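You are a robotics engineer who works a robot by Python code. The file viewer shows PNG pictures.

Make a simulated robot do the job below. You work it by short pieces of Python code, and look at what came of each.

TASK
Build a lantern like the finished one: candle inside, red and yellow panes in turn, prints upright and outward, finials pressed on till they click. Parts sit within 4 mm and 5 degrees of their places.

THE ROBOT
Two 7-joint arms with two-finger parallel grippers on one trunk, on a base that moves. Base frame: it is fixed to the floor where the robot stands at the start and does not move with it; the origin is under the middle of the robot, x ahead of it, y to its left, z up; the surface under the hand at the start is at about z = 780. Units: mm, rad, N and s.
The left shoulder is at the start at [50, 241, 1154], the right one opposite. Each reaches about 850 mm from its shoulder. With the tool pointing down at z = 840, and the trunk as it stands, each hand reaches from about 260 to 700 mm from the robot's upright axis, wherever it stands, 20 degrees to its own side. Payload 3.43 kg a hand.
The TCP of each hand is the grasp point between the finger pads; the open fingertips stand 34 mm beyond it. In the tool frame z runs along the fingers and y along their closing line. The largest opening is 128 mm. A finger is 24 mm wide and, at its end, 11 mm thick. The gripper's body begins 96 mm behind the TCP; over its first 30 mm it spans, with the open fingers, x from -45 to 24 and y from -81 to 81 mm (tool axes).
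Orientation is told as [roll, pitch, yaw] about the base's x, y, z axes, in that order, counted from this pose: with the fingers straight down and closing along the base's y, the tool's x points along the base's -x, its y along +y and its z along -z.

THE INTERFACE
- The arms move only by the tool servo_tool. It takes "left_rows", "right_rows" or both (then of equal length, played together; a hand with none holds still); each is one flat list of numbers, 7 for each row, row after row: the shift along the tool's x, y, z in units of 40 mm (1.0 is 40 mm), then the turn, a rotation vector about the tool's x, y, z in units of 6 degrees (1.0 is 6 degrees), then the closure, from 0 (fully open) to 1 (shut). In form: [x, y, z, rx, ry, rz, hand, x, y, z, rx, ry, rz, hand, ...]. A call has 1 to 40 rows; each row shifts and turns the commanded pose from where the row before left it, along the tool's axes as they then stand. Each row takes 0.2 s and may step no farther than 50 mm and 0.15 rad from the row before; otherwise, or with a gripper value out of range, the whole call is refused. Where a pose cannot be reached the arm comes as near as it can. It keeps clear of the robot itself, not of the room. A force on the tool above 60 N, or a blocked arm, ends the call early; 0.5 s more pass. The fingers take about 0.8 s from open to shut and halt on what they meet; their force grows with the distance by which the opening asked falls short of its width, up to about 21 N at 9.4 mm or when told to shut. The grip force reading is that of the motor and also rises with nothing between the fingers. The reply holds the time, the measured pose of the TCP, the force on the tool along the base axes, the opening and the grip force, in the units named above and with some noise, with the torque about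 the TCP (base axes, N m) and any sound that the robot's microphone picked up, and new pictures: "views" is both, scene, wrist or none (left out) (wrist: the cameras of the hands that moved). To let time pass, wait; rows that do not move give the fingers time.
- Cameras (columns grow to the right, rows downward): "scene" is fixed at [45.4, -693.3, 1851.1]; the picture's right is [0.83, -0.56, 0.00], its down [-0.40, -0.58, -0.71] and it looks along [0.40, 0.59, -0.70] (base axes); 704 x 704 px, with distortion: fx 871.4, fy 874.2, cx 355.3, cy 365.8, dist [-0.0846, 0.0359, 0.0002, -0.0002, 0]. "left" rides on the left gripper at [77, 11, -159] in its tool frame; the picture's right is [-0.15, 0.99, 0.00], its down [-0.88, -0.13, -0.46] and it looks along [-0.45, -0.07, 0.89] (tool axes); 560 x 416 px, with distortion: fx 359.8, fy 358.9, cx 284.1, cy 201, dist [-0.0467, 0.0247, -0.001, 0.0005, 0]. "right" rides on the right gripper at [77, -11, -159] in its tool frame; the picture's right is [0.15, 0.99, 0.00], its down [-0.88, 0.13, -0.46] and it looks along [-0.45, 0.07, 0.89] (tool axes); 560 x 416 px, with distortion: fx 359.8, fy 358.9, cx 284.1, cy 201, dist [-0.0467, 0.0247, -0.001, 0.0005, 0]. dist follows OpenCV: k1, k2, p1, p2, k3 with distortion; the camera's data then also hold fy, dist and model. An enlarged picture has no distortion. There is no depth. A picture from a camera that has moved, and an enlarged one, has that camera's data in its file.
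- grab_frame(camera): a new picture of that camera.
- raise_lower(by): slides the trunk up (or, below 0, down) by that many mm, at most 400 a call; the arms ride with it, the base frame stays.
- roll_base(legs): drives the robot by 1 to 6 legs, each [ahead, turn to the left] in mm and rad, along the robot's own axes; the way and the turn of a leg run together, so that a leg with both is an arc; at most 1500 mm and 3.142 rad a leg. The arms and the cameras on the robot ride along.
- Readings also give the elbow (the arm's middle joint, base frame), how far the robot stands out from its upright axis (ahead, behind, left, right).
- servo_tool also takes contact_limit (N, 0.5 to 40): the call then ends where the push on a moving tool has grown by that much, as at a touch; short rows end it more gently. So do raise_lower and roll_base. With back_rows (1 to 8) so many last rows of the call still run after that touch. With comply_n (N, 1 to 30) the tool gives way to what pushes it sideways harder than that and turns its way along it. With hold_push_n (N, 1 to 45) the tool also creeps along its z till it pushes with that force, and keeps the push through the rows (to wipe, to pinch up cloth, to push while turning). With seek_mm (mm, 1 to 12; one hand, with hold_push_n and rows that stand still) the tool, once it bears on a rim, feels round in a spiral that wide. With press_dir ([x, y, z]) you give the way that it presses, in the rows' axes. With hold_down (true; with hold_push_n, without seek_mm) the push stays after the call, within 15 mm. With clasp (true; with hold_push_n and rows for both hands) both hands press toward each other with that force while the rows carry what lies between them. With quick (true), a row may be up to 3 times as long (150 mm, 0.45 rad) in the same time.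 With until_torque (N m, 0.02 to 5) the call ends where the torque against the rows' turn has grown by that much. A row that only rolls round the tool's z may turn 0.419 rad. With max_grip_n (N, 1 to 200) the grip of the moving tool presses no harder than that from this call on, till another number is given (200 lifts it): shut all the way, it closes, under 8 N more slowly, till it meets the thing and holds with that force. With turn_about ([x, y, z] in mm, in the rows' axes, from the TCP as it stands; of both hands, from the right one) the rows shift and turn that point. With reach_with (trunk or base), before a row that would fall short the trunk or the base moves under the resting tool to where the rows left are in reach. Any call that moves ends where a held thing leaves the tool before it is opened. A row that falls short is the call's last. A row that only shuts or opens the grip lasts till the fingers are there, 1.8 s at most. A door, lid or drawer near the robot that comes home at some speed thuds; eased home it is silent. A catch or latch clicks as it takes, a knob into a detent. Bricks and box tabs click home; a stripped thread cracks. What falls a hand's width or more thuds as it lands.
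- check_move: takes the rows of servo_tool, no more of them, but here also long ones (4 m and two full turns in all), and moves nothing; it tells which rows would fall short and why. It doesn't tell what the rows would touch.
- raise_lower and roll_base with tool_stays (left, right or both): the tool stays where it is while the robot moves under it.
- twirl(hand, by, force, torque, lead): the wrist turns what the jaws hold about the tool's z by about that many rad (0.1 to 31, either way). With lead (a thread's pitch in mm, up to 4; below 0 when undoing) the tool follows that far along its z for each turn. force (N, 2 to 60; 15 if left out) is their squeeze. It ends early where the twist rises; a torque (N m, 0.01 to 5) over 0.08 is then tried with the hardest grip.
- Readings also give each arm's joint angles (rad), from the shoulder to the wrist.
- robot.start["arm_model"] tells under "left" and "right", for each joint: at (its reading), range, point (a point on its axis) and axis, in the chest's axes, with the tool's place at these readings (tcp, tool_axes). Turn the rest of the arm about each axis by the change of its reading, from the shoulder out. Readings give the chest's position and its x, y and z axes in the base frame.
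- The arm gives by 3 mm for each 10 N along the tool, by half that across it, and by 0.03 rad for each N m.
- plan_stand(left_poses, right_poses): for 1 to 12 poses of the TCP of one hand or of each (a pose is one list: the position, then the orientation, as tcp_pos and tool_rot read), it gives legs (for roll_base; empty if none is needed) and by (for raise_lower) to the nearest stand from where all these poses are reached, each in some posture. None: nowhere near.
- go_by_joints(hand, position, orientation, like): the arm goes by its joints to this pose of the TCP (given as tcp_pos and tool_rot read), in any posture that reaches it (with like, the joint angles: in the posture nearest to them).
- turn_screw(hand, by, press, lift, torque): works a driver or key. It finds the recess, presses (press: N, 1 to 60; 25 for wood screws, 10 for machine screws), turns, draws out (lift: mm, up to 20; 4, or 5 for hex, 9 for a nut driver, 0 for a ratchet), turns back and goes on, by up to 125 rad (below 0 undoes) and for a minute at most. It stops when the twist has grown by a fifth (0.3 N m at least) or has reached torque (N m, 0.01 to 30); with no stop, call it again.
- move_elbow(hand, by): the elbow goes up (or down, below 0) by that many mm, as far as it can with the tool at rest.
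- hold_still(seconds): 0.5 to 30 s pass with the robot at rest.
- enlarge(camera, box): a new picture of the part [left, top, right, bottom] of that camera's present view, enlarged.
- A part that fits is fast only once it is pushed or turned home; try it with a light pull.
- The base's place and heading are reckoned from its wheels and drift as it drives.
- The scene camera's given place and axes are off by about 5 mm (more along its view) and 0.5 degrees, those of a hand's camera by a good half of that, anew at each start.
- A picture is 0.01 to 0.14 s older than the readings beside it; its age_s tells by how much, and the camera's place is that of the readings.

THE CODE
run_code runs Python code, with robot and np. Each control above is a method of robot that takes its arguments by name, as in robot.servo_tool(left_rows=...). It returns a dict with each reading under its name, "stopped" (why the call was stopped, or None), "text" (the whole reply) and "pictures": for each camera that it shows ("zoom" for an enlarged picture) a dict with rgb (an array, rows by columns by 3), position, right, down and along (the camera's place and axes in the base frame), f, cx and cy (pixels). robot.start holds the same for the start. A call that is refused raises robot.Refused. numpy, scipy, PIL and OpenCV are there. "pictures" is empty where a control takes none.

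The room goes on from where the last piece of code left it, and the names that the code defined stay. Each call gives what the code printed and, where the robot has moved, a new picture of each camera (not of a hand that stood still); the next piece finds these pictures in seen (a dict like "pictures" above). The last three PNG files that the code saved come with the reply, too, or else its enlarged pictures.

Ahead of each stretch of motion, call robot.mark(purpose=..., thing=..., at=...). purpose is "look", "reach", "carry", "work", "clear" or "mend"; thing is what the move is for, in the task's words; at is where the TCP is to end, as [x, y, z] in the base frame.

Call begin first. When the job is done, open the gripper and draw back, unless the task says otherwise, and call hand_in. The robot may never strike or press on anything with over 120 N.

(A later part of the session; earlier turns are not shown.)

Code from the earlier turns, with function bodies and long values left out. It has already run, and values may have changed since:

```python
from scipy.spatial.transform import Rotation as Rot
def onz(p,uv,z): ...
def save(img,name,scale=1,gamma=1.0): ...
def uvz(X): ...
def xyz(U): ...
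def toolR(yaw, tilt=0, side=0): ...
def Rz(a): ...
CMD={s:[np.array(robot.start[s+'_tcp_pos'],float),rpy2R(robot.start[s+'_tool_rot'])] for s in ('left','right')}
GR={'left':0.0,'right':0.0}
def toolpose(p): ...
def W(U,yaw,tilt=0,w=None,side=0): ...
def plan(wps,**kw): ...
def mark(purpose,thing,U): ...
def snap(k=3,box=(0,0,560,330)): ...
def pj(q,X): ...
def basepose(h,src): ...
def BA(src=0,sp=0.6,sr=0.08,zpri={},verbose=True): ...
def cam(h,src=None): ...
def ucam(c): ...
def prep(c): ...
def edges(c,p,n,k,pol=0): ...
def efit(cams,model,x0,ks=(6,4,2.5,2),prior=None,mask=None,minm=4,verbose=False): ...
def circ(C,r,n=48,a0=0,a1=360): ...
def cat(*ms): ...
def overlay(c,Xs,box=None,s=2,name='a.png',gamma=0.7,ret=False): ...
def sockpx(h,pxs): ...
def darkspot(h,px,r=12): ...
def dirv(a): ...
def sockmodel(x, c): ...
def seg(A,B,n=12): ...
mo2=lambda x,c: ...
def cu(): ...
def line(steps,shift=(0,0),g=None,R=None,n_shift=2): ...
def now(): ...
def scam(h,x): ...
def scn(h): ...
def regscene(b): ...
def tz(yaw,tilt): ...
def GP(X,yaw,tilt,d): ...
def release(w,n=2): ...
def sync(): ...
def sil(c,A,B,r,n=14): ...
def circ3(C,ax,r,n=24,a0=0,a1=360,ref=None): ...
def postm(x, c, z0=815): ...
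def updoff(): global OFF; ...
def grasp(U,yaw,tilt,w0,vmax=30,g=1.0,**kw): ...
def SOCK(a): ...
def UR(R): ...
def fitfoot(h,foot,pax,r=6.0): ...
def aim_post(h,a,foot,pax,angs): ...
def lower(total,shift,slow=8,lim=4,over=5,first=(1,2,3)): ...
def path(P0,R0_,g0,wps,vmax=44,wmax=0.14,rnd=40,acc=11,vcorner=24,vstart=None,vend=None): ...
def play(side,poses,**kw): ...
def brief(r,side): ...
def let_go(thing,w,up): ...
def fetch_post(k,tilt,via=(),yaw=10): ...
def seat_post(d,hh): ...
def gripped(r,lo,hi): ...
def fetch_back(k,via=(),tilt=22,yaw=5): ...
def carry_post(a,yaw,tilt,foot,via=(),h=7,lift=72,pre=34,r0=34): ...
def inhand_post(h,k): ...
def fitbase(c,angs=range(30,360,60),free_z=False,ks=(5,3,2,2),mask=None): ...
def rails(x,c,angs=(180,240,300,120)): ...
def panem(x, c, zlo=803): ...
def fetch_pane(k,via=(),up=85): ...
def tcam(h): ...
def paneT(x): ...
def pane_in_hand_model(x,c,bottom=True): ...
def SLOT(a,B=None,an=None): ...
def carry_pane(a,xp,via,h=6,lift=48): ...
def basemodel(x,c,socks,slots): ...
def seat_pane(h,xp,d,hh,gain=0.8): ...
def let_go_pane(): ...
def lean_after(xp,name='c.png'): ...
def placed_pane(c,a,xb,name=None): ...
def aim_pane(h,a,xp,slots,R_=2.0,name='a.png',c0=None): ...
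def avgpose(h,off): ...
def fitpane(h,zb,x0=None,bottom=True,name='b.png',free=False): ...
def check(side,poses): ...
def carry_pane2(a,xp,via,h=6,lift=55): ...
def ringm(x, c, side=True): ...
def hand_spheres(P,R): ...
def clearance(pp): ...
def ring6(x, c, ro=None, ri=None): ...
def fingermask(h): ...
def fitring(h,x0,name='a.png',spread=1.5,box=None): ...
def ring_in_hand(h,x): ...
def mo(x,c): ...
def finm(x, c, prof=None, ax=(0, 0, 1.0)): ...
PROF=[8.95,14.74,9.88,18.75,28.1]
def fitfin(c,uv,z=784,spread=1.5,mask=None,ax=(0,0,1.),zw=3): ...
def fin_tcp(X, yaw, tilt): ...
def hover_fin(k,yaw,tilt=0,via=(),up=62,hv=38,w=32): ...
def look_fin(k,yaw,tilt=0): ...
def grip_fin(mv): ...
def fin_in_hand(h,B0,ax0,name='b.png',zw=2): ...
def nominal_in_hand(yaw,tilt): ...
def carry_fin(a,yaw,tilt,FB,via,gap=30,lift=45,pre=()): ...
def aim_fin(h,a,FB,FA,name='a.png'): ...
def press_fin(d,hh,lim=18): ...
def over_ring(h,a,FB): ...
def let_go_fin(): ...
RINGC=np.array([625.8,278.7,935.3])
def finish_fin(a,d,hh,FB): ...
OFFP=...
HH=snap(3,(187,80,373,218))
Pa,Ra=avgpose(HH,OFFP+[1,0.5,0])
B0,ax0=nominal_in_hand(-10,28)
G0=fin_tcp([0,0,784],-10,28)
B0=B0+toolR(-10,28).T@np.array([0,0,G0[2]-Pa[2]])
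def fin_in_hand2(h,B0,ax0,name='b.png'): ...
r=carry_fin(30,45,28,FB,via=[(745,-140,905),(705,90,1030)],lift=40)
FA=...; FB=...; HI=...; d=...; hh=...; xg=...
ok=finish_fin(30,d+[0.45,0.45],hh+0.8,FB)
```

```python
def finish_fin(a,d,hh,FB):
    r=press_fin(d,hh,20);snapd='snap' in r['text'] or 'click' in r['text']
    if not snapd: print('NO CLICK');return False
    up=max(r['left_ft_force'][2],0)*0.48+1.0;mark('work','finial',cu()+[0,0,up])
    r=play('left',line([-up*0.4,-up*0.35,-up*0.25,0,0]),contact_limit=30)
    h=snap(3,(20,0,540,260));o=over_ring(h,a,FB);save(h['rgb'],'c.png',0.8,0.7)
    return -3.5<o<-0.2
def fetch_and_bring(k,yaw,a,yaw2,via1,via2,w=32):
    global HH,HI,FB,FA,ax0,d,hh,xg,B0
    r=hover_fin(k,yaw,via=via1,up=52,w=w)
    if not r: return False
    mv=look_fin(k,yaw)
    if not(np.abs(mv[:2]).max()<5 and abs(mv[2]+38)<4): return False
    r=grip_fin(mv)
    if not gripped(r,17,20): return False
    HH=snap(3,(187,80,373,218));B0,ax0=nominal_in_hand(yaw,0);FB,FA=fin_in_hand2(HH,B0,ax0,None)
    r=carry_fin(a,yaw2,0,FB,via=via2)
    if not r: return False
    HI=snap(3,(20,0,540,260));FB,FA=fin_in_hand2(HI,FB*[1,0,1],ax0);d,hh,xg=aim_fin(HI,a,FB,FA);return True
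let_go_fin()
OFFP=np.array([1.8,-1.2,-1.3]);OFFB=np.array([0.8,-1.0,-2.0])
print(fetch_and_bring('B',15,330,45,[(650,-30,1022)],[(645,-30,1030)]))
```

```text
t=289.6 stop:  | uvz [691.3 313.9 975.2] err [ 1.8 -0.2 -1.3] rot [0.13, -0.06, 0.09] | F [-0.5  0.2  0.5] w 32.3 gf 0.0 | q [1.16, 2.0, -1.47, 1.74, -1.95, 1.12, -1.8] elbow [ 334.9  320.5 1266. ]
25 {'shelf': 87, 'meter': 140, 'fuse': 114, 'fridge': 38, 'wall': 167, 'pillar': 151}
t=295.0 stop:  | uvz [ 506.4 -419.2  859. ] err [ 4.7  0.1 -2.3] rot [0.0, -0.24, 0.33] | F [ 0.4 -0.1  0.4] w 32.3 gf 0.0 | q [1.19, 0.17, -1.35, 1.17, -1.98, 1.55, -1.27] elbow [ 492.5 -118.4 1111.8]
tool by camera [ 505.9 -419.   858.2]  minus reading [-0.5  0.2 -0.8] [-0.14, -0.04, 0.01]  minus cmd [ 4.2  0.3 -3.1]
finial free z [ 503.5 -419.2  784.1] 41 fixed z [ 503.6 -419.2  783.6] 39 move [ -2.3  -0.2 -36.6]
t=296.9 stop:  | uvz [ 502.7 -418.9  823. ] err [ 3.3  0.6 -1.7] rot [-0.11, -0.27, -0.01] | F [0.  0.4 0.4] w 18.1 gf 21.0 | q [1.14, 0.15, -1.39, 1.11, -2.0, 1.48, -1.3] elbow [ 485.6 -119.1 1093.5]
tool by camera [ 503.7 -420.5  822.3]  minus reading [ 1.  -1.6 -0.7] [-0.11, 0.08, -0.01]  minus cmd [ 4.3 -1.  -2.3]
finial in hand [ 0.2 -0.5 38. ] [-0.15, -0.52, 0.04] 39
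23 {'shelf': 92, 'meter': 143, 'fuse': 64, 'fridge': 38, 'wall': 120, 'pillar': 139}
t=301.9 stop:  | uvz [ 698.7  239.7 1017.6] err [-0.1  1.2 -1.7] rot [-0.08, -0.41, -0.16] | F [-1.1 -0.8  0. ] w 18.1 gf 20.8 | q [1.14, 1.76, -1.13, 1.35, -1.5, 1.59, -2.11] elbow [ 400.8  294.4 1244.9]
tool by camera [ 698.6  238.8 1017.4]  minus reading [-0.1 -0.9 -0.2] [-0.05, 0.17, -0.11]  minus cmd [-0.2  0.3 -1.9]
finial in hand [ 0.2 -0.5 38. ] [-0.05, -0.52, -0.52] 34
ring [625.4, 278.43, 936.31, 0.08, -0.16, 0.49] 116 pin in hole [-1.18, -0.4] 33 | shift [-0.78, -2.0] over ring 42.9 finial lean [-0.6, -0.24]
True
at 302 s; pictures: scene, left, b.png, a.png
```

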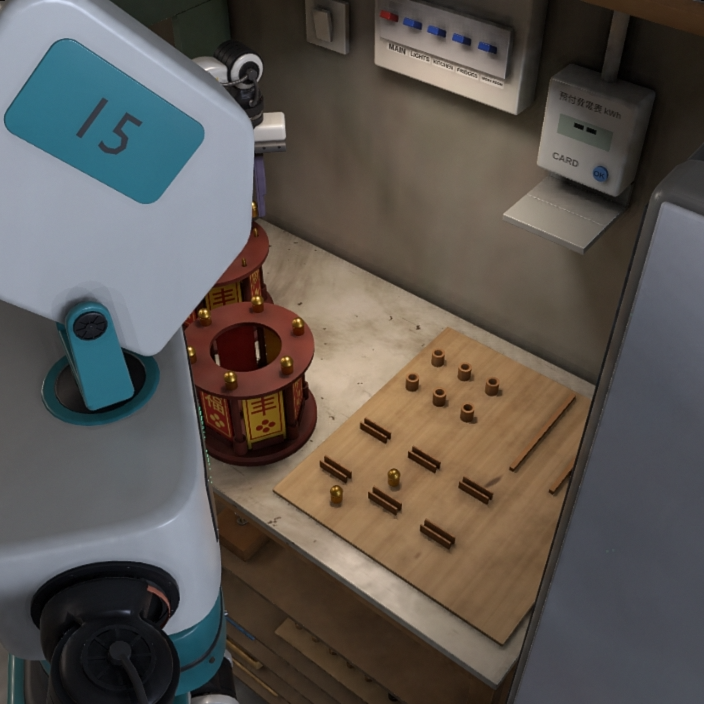

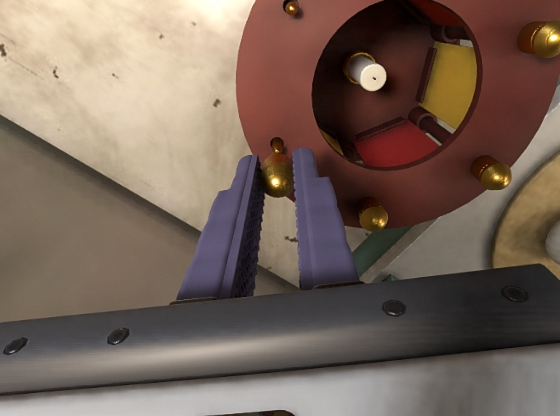

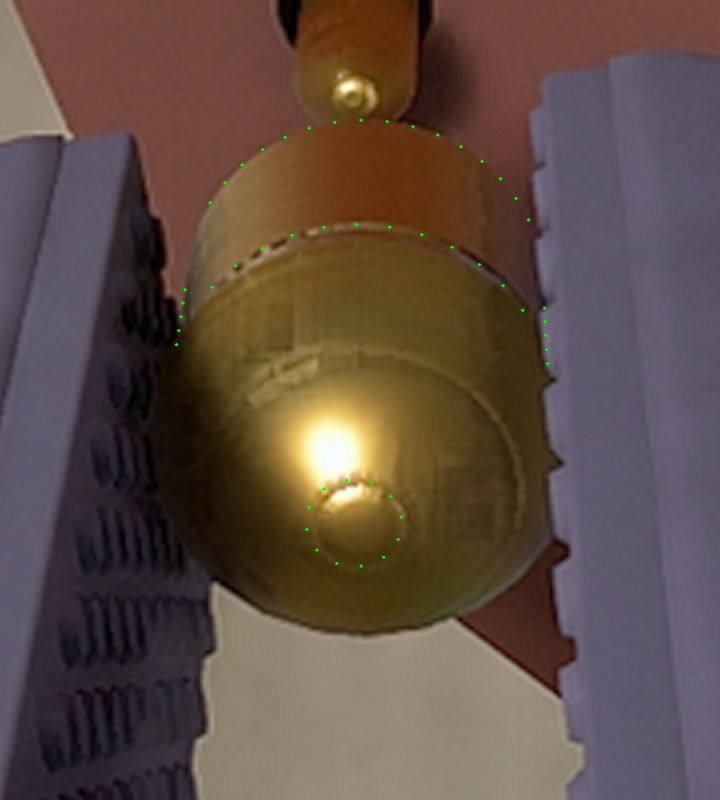

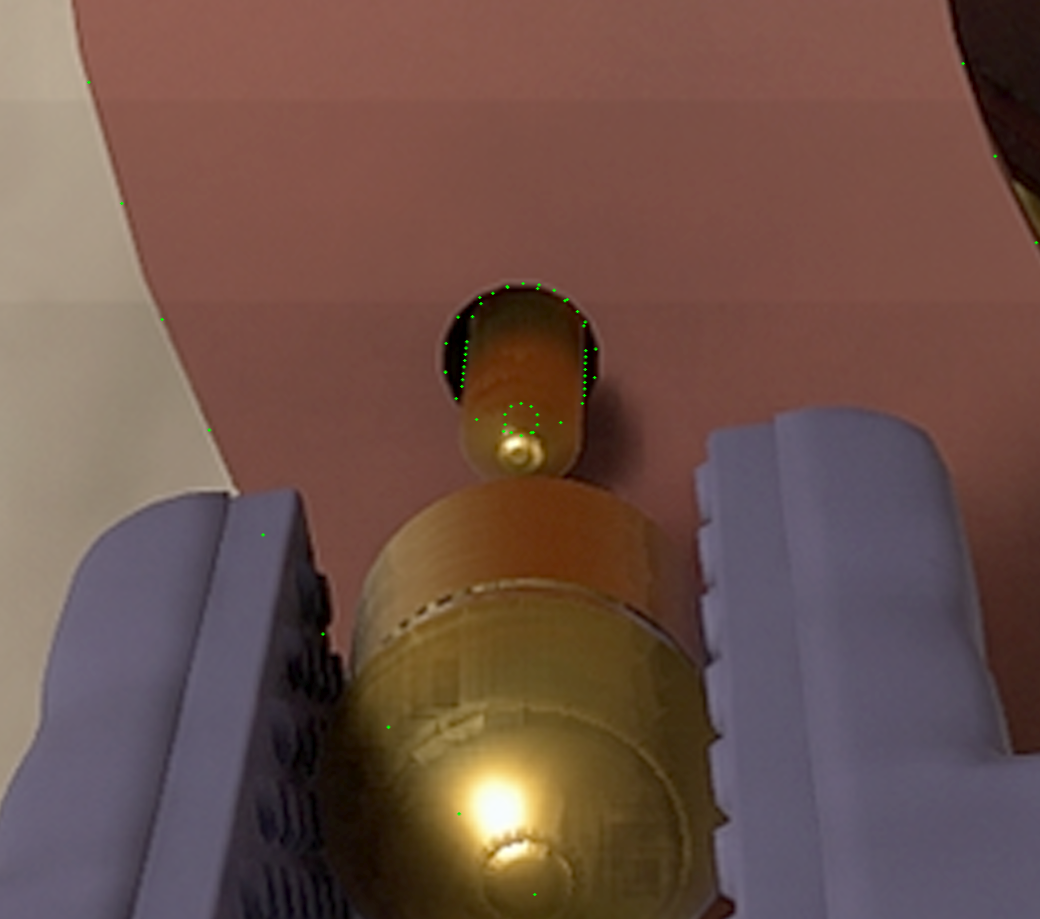

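```python
c=ucam(cam(HI));Q=Rot.from_rotvec(np.radians([xg[3],xg[4],0])).as_matrix()@Rz(xg[5]);Hc=xg[:3]+Q@(85*dirv(330));p=pj(c,Hc)
tip=onz(c,np.array([519,453])/4+[p[0]-130,p[1]-90],Hc[2]+14);P,R=toolpose(HI);d=(tip-(uvz(P)+UR(R)@FB))[:2];print('pin in hole',(tip-Hc)[:2],'shift',d)
def aim_fin(h,a,FB,FA,name='a.png'):
    c=ucam(cam(h));mk=fingermask(h)
    x,n=max([efit([c],lambda x,c:ring6(x,c,103.78,54.88),[RINGC[0]+du,RINGC[1]+dv,RINGC[2],0,0,0.6],ks=(8,5,3,2,2),mask=mk,minm=3,prior=lambda x:[x[3]*2,x[4]*2,(x[5]-0.6)*2]) for du in (0,-2,2) for dv in (0,-2,2)],key=lambda t:t[1])
    Q=Rot.from_rotvec(np.radians([x[3],x[4],0])).as_matrix()@Rz(x[5]);Hc=x[:3]+Q@(85*dirv(a))
    def pm(y,c):
        B=Hc+[y[0],y[1],0];return cat(sil(c,B+[0,0,0.5],B+[0,0,9.5],3.5,8),circ3(B+[0,0,14],[0,0,1],0.95,14))
    y,m=max([efit([c],pm,[du,dv],ks=(3,2,2),minm=6,prior=lambda y:y*0.3) for du in (0,-0.7,0.7) for dv in (0,-0.7,0.7)],key=lambda t:t[1]-np.hypot(*t[0]))
    P,R=toolpose(h);P=uvz(P);R=UR(R);F=P+R@FB;pin=Hc+[y[0],y[1],0];d=(pin-F)[:2]
    print('ring',np.round(x,2).tolist(),n,'pin in hole',np.round(y,2).tolist(),m,'| shift',np.round(d,2).tolist(),'over ring %.1f'%(F[2]-Hc[2]))
    p=pj(c,Hc);overlay(c,[ring6(x,c,103.78,54.88)[0],pm(y,c)[0]],s=3,name=name,box=(p[0]-110,p[1]-70,p[0]+110,p[1]+130));return d,F[2]-Hc[2],x
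if np.hypot(*(tip-Hc)[:2])<1.4 and finish_fin(330,d,hh+0.5,FB):
    let_go_fin()
    OFFP=np.array([2.8,-0.8,-1.8]);OFFB=np.array([0.6,-0.6,-2.0])
    print(fetch_and_bring('C',30,270,45,[(630,-30,1020)],[(600,-60,1025)]))
```

```text
pin in hole [0.5 0.7] shift [ 0.9 -0.9]
t=305.9 stop:  | uvz [700.9 237.1 974. ] err [ 1.2 -0.4  6.6] rot [-0.2, -0.77, 0.24] | F [-0.5  0.  15.9] w 18.1 gf 20.2 | q [1.08, 1.75, -1.23, 1.34, -1.46, 1.44, -2.11] elbow [ 403.9  291.6 1246.4]
    ['heard: snap']
down 44.2 of 43.4
t=307.1 stop:  | uvz [700.9 237.5 974.4] err [ 1.2 -0.1 -1.6] rot [-0.2, -0.53, 0.18] | F [ 1.1 -0.   0.9] w 18.1 gf 20.7 | q [1.08, 1.75, -1.23, 1.35, -1.46, 1.45, -2.1] elbow [ 403.9  291.6 1246.4]
tool by camera [703.3 236.2 973.8]  minus reading [ 2.4 -1.3 -0.6] [-0.05, 0.15, 0.08]  minus cmd [ 3.6 -1.4 -2.2]
ring [628.21, 278.11, 936.25, 0.05, -0.04, 0.57] 82 finial minus hole [1.51, -0.85, -0.44]
t=308.1 stop:  | uvz [700.8 238.1 975. ] err [ 1.1  0.6 -1. ] rot [0.16, -0.24, 0.29] | F [-0.4  0.3 -0.3] w 32.7 gf 0.2 | q [1.08, 1.75, -1.22, 1.34, -1.46, 1.46, -2.1] elbow [ 405.6  292.1 1243.3]
19 {'shelf': 119, 'meter': 167, 'fuse': 63, 'fridge': 251, 'wall': 120, 'pillar': 140}
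t=312.3 stop:  | uvz [ 520.4 -207.9  859.3] err [ 1.9  1.5 -2.5] rot [0.11, -0.2, -0.12] | F [ 0.1 -0.3  0.2] w 32.7 gf 0.0 | q [1.0, 0.85, -1.28, 1.92, -1.96, 1.56, -0.96] elbow [ 527.1   93.3 1108.5]
tool by camera [ 519.7 -209.6  860. ]  minus reading [-0.8 -1.7  0.7] [-0.03, 0.06, 0.09]  minus cmd [ 1.1 -0.2 -1.8]
finial free z [ 519.2 -209.7  787.3] 45 fixed z [ 520.  -209.4  784.4] 42 move [  0.4   0.2 -37.7]
t=314.1 stop:  | uvz [ 520.3 -209.6  823.4] err [ 1.3 -0.3 -0.7] rot [0.06, -0.1, -0.12] | F [-0.5 -0.3  0.1] w 18.2 gf 21.3 | q [0.95, 0.83, -1.31, 1.86, -2.03, 1.48, -0.99] elbow [ 519.7   90.3 1091.7]
tool by camera [ 521.  -209.6  822.3]  minus reading [ 0.8 -0.1 -1.1] [-0.11, 0.07, 0.1]  minus cmd [ 2.1 -0.4 -1.8]
finial in hand [ 0.9 -0.5 38. ] [-0.86, -0.54, 0.21] 44
18 {'shelf': 128, 'meter': 179, 'fuse': 130, 'fridge': 252, 'wall': 193, 'pillar': 212}
t=318.2 stop:  | uvz [ 627.5  195.5 1017. ] err [ 1.2  0.2 -2.3] rot [-0.08, -0.32, 0.12] | F [ 0.1 -0.7  0.5] w 18.2 gf 21.7 | q [1.14, 1.96, -1.19, 1.76, -1.42, 1.51, -1.88] elbow [ 348.7  315.4 1266.8]
tool by camera [ 627.4  194.6 1017.5]  minus reading [-0.2 -0.9  0.5] [0.05, 0.05, 0.06]  minus cmd [ 1.  -0.7 -1.8]
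finial in hand [ 0.9 -0.6 38. ] [-0.03, -0.6, -0.43] 42
ring [626.38, 278.81, 937.32, 0.11, -0.18, 0.56] 100 pin in hole [0.1, 0.69] 22 | shift [-0.03, 1.0] over ring 42.3
True
at 318 s; pictures: scene, left, c.png, b.png, a.png
```

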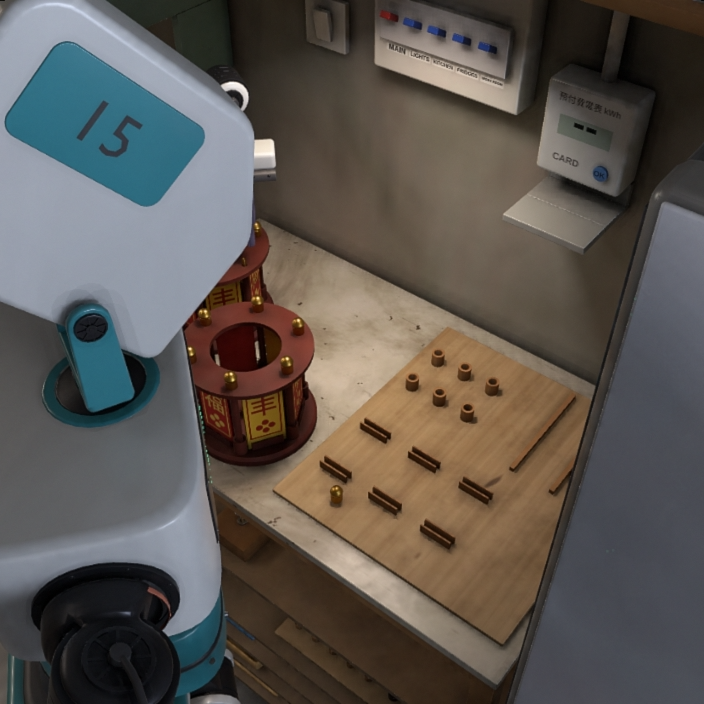

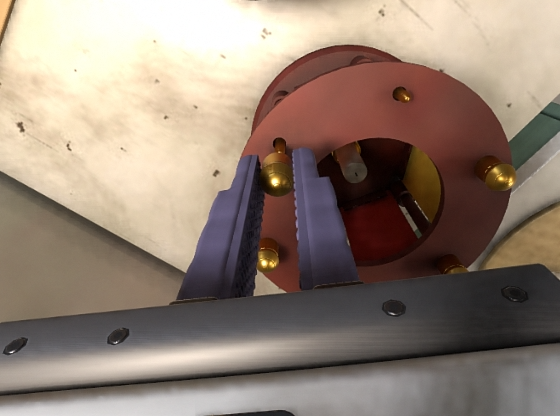

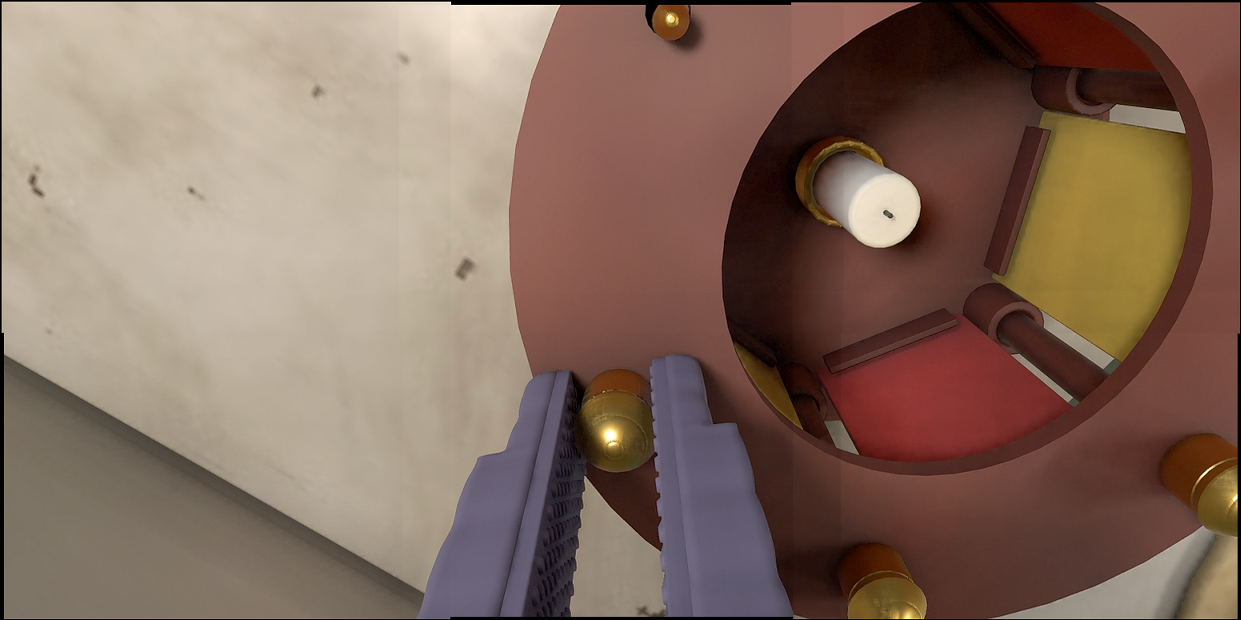

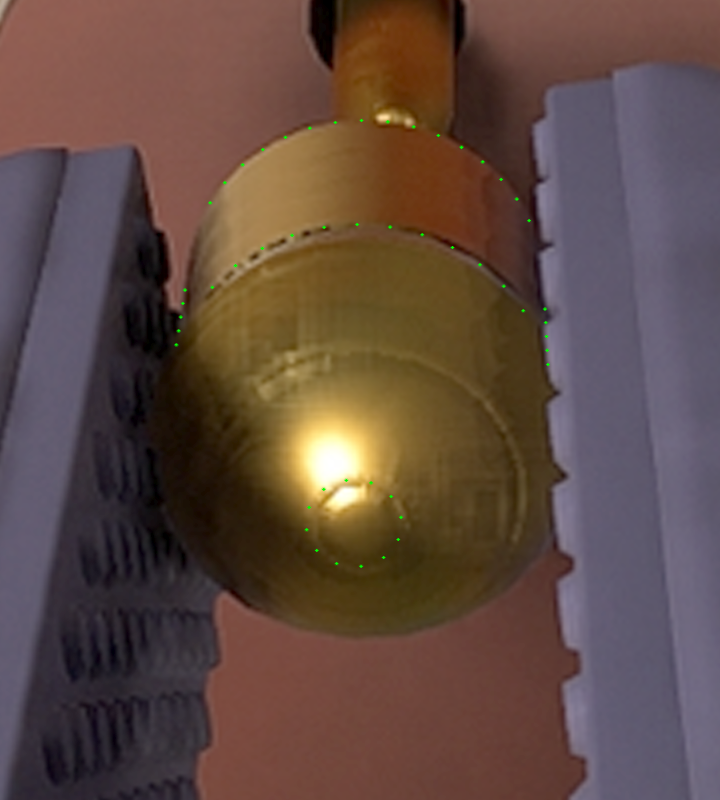

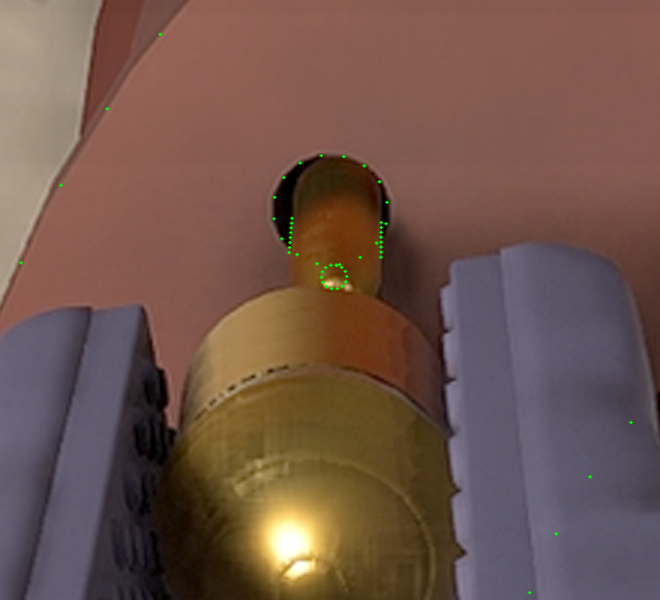

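```python
if finish_fin(270,d+[0.45,0.45],hh+0.7,FB):
    let_go_fin()
    OFFP=np.array([1.8,-0.2,-1.8]);OFFB=np.array([0.6,-1.0,-2.0])
    print(fetch_and_bring('A',60,210,60,[(495,-165,1026)],[(470,-160,1032)],w=30))
```

```text
t=322.1 stop:  | uvz [628.  196.  973.3] err [ 1.2 -0.8  5.5] rot [-0.04, -0.69, 0.18] | F [-0.   0.2 14.9] w 18.2 gf 21.0 | q [1.1, 1.95, -1.3, 1.76, -1.44, 1.36, -1.88] elbow [ 356.   313.1 1266.6]
    ['heard: snap']
down 44.3 of 43.0
t=323.4 stop:  | uvz [629.6 197.  974.2] err [ 2.9  0.2 -1.7] rot [0.04, -0.28, 0.12] | F [-0.1 -0.4 -0.2] w 18.2 gf 21.4 | q [1.1, 1.95, -1.29, 1.76, -1.44, 1.37, -1.88] elbow [ 356.6  312.8 1266.6]
tool by camera [628.7 194.9 974.6]  minus reading [-0.9 -2.   0.4] [-0.12, 0.05, 0.05]  minus cmd [ 2.  -1.8 -1.3]
ring [627.12, 277.6, 937.58, 0.07, 0.06, 0.71] 66 finial minus hole [0.52, 1.24, -0.84]
t=324.3 stop:  | uvz [629.5 197.  974.2] err [ 2.8  0.3 -1.7] rot [0.04, -0.28, 0.12] | F [ 1.8  0.1 -0.1] w 32.5 gf 0.1 | q [1.1, 1.95, -1.3, 1.76, -1.44, 1.37, -1.88] elbow [ 356.6  312.8 1266.6]
22 {'shelf': 185, 'meter': 237, 'fuse': 130, 'fridge': 277, 'wall': 192, 'pillar': 211}
t=329.0 stop:  | uvz [ 443.  -164.5  859.3] err [ 2.1 -1.6 -2.5] rot [-0.01, 0.21, 0.08] | F [-0.5  0.5  0.9] w 29.9 gf 0.1 | q [0.93, 0.96, -1.33, 2.24, -2.03, 1.56, -0.22] elbow [ 515.3  128.8 1105.2]
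tool by camera [ 442.5 -164.5  859.3]  minus reading [-0.5  0.1 -0. ] [0.05, -0.01, -0.0]  minus cmd [ 1.6 -1.6 -2.5]
finial free z [ 440.3 -162.7  785.8] 45 fixed z [ 440.7 -162.2  784. ] 42 move [ -1.8   2.2 -37.3]
t=330.9 stop:  | uvz [ 441.7 -161.1  822.5] err [ 2.6 -0.4 -2. ] rot [-0.11, -0.07, -0.09] | F [-0.  -0.5  0. ] w 18.5 gf 21.3 | q [0.86, 0.96, -1.37, 2.19, -2.13, 1.48, -0.23] elbow [ 507.   130.6 1093.6]
tool by camera [ 442.  -162.7  822.8]  minus reading [ 0.3 -1.6  0.3] [-0.17, -0.08, 0.01]  minus cmd [ 2.9 -2.  -1.7]
finial in hand [ 0.5 -0.6 38. ] [-0.52, -0.58, -0.21] 45
22 {'shelf': 217, 'meter': 272, 'fuse': 195, 'fridge': 279, 'wall': 263, 'pillar': 232}
t=335.7 stop:  | uvz [ 553.2  237.8 1017.7] err [ 1.4  0.6 -1.6] rot [0.15, -0.09, 0.02] | F [0.2 0.3 0.5] w 18.5 gf 21.2 | q [1.22, 2.23, -1.33, 1.95, -1.39, 1.45, -1.71] elbow [ 270.9  331.  1284. ]
tool by camera [ 554.   237.7 1017.5]  minus reading [ 0.9 -0.1 -0.2] [-0.02, 0.01, 0.12]  minus cmd [ 2.3  0.5 -1.8]
finial in hand [ 0.5 -0.5 38. ] [-0.03, -0.5, -0.8] 40
ring [626.87, 279.55, 936.67, 0.07, -0.14, 0.79] 76 pin in hole [-0.42, 0.12] 24 | shift [-0.82, -0.89] over ring 43.1
True
at 336 s; pictures: scene, left, c.png, b.png, a.png
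```

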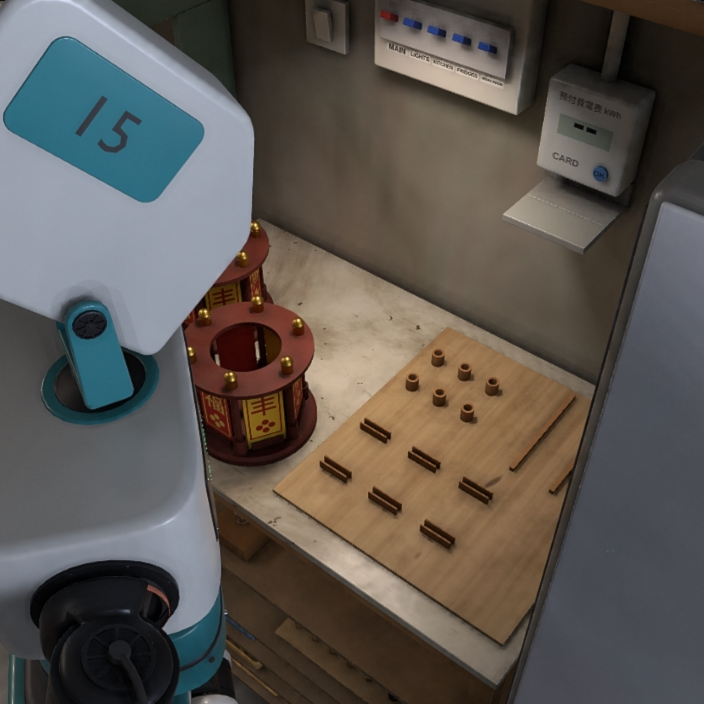

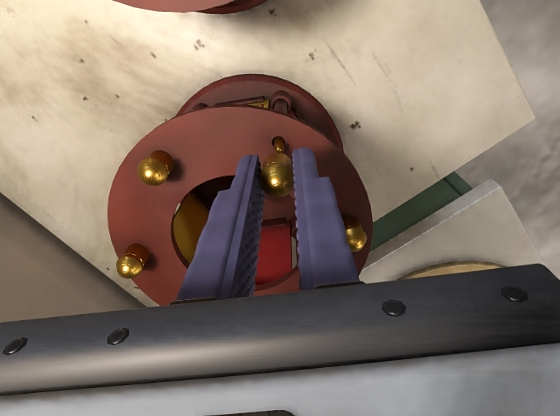

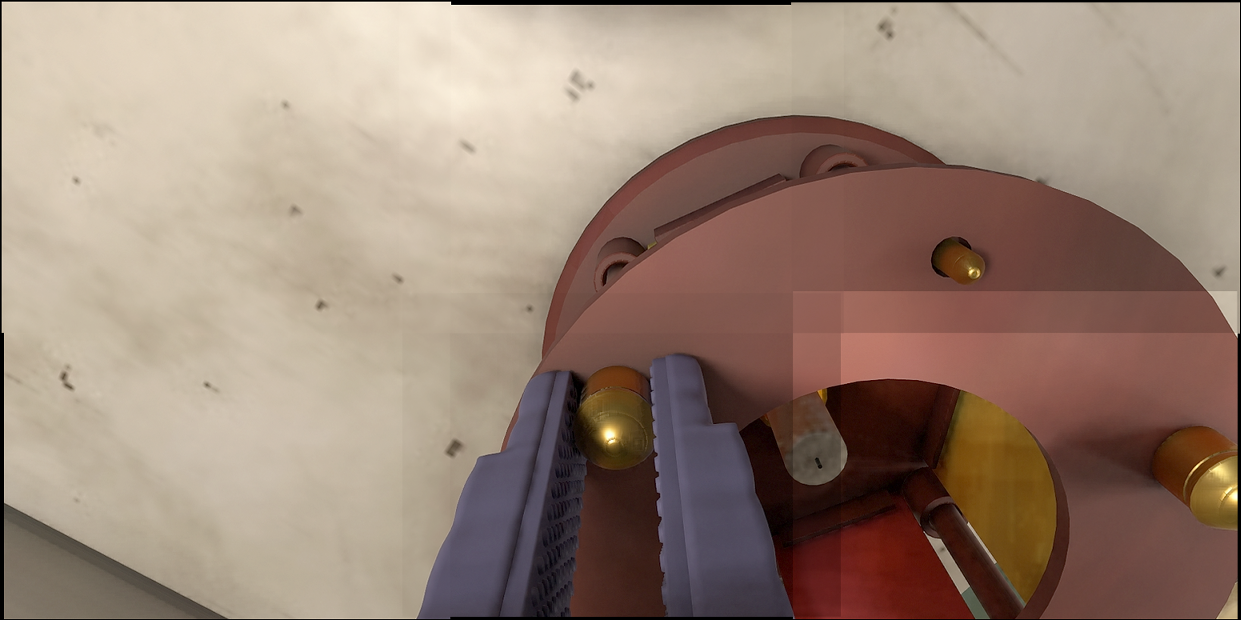

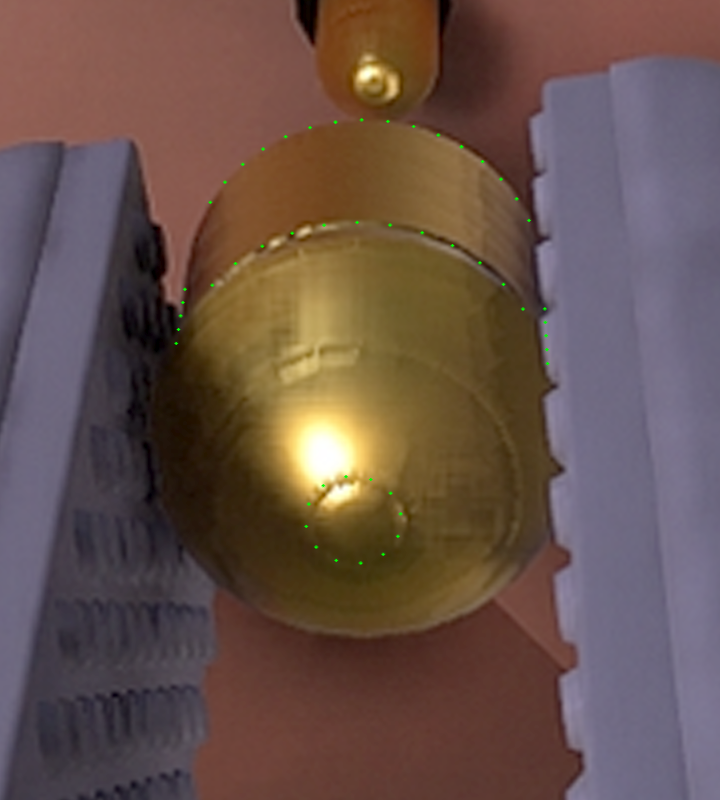

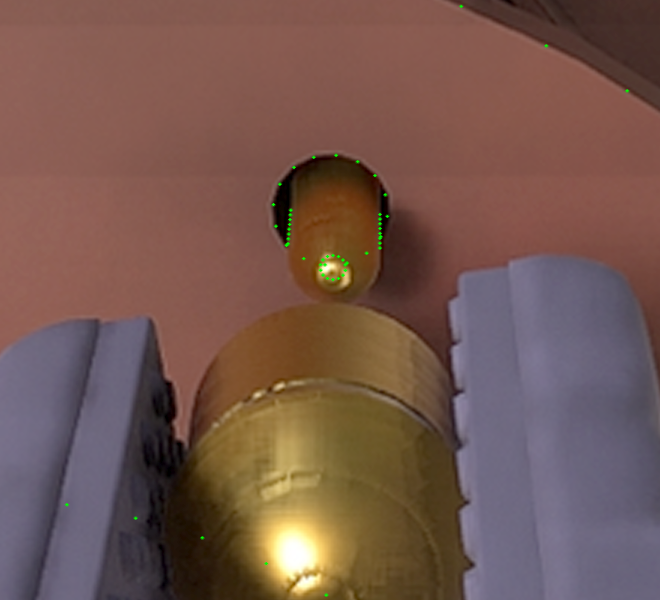

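```python
if finish_fin(210,d+[0.15,0.25],hh+0.7,FB):
    let_go_fin()
    U=cu();END=np.array([520,215,1095.])
    pp=plan([(xyz(U+[0,0,50]),CMD['left'][1],GR['left']),W(END,45,0,128)],rnd=25);t=check('left',pp);print(t)
    if 'every row' in t:
        mark('clear','lantern',END);r=play('left',pp)
        HZ=snap(3,(0,0,560,330));save(HZ['rgb'],'a.png',1,0.65)
```

```text
t=339.9 stop:  | uvz [552.8 236.6 973. ] err [1.7 0.1 6. ] rot [-0.07, -0.36, 0.19] | F [ 0.   0.7 17.7] w 18.5 gf 21.3 | q [1.2, 2.2, -1.47, 1.96, -1.44, 1.31, -1.7] elbow [ 275.7  332.4 1280.2]
    ['heard: snap']
down 45.0 of 43.8
t=341.1 stop:  | uvz [553.3 236.4 974.1] err [ 2.2 -0.1 -2.4] rot [-0.16, -0.04, 0.08] | F [ 0.6  0.6 -0.9] w 18.5 gf 21.1 | q [1.21, 2.21, -1.45, 1.96, -1.44, 1.33, -1.7] elbow [ 275.3  331.6 1280.9]
tool by camera [552.6 235.6 973.7]  minus reading [-0.6 -0.7 -0.4] [0.04, -0.1, 0.17]  minus cmd [ 1.5 -0.9 -2.8]
ring [626.09, 278.69, 936.95, 0.09, 0.07, -0.29] 56 finial minus hole [0.65, -1.72, -1.27]
t=341.9 stop:  | uvz [551.7 237.  975.4] err [ 0.6  0.4 -1.1] rot [-0.21, -0.14, 0.08] | F [-0.2  0.1 -0.5] w 32.6 gf 0.0 | q [1.21, 2.21, -1.45, 1.96, -1.43, 1.33, -1.7] elbow [ 275.3  331.6 1280.9]
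every row is in reach
t=343.9 stop:  | uvz [ 520.9  215.1 1093.6] err [ 0.9  0.1 -1.4] rot [0.0, -0.16, 0.01] | F [ 0.1 -0.   0.2] w 127.7 gf 0.0 | q [1.23, 2.31, -1.08, 2.05, -1.26, 1.66, -1.9] elbow [ 245.2  328.9 1296.3]
tool by camera [ 522.8  213.4 1091.9]  minus reading [ 1.8 -1.7 -1.7] [-0.06, 0.07, -0.02]  minus cmd [ 2.8 -1.6 -3.1]
at 344 s; pictures: scene, left, c.png, a.png
```

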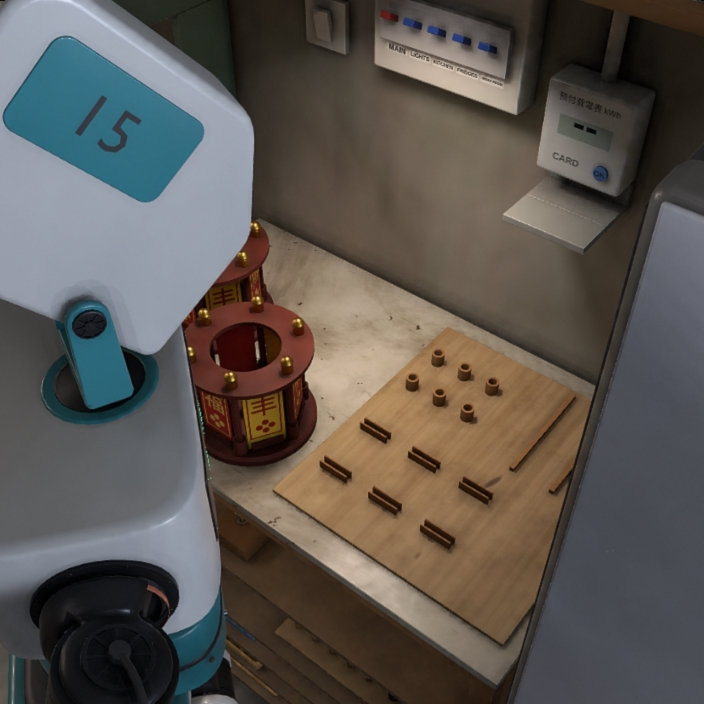

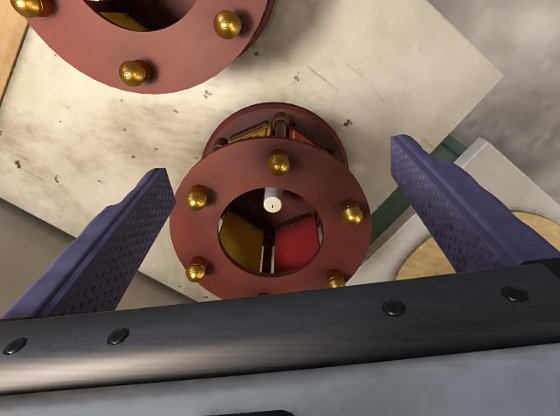

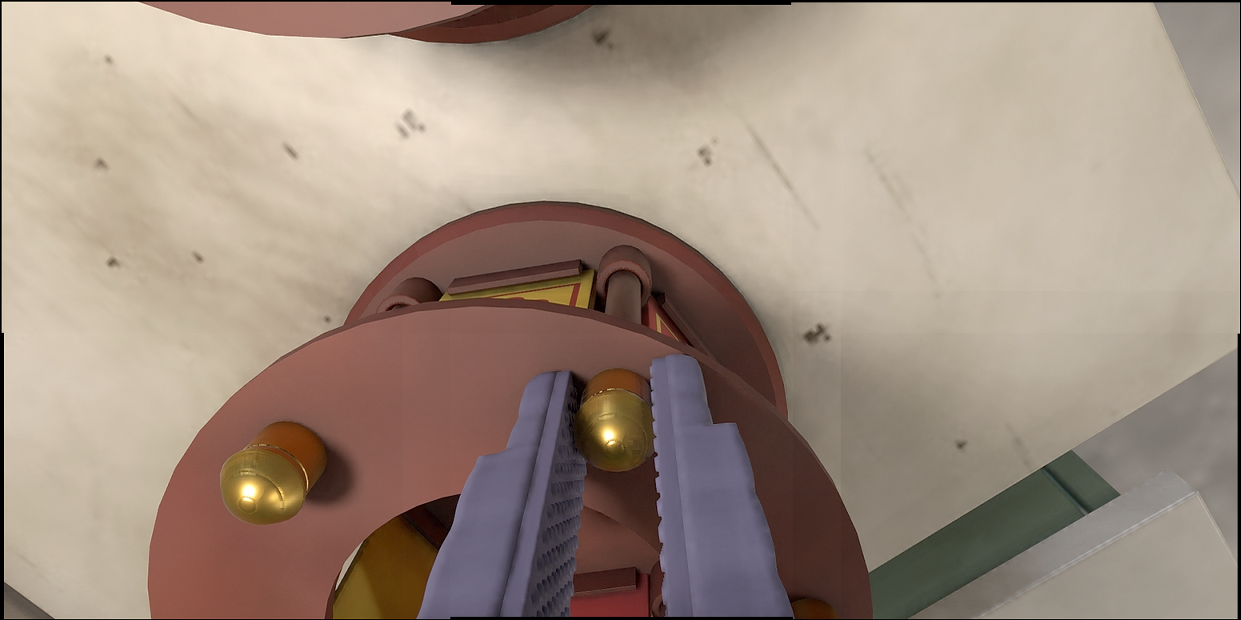

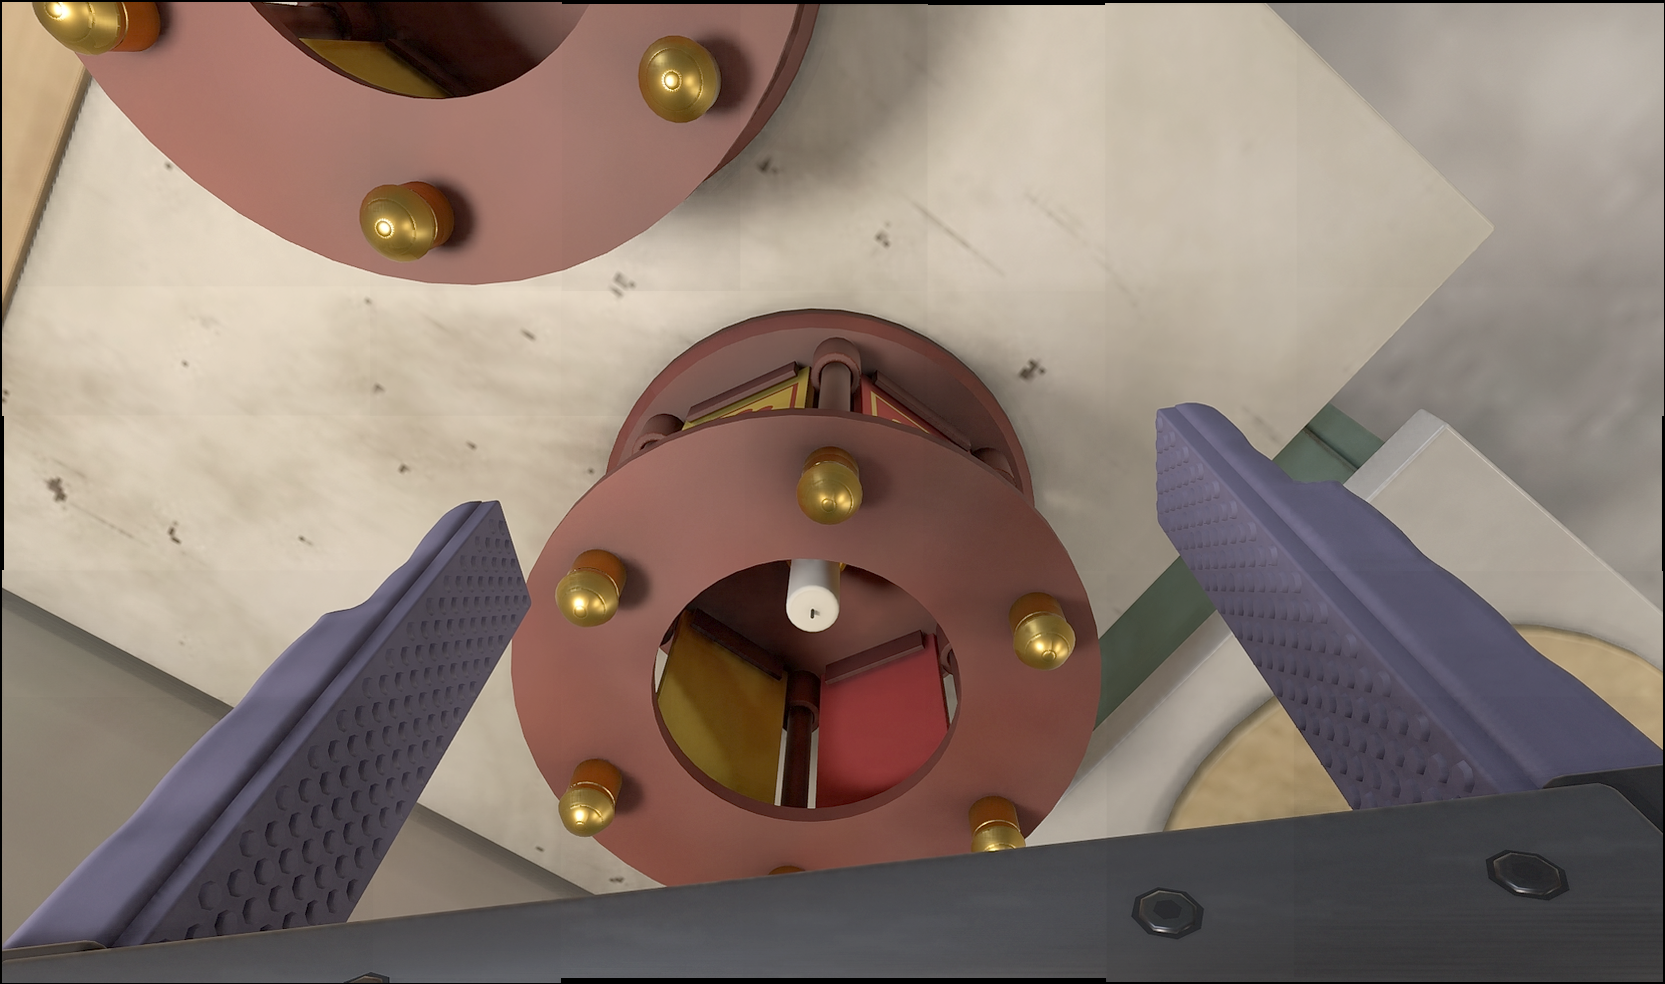

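```python
from PIL import Image
r = robot.grab_frame(camera='scene')
Image.fromarray(r['pictures']['scene']['rgb']).save('/tmp/final_scene.png')
z = robot.enlarge(camera='scene', box=[180,195,310,325])
Image.fromarray(z['pictures']['zoom']['rgb']).save('/tmp/final_zoom.png')
l = robot.grab_frame(camera='left')
Image.fromarray(l['pictures']['left']['rgb']).resize((1120,832)).save('/tmp/final_left.png')
print(l['text'])
```

```text
taken
at 344 s; pictures: final_scene.png, final_zoom.png, final_left.png
```

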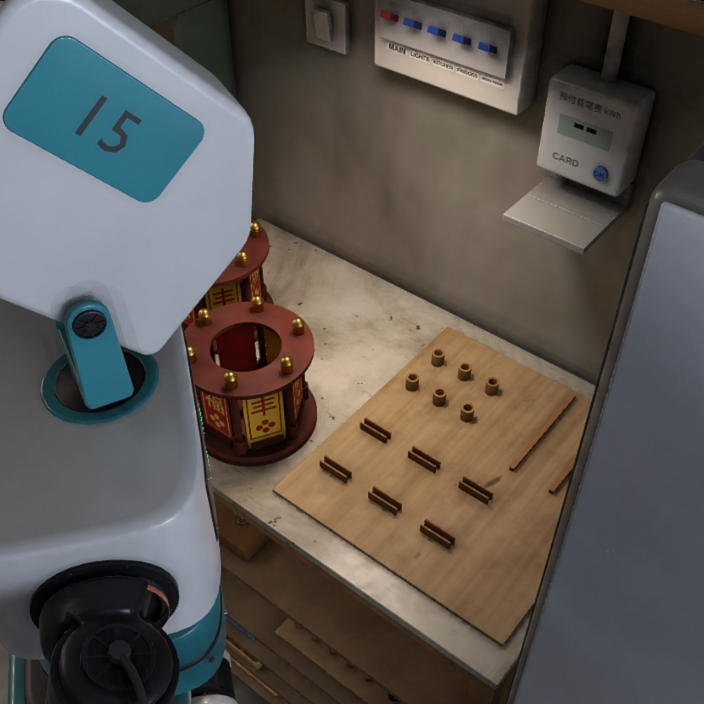

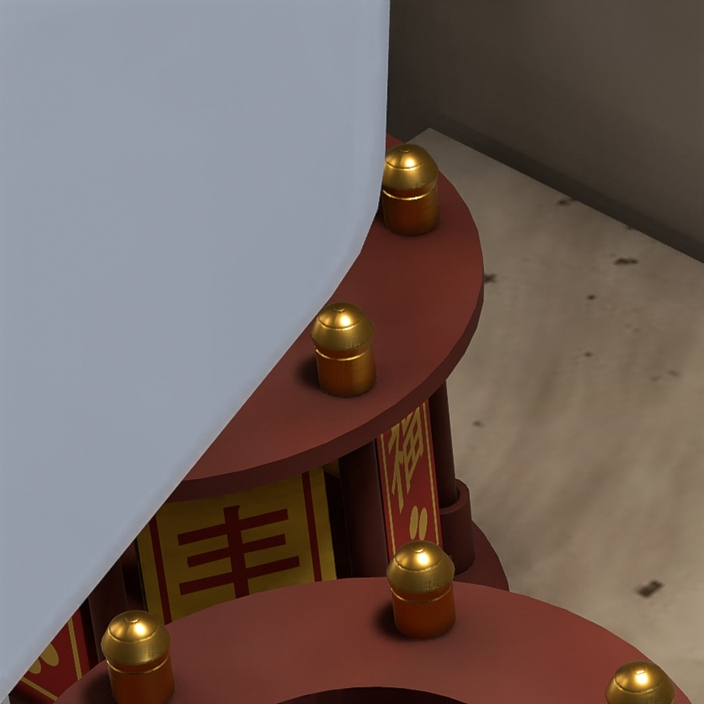

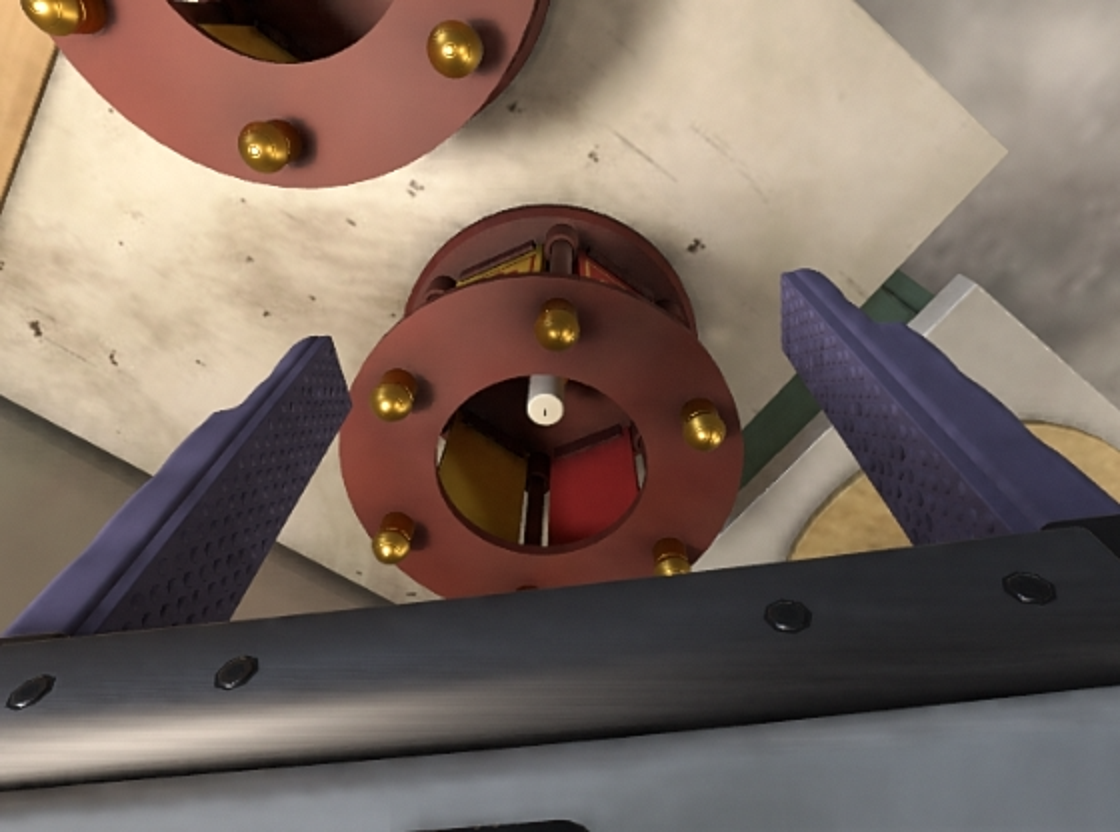

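Request:
hand_in()

```text
Handed in.
```

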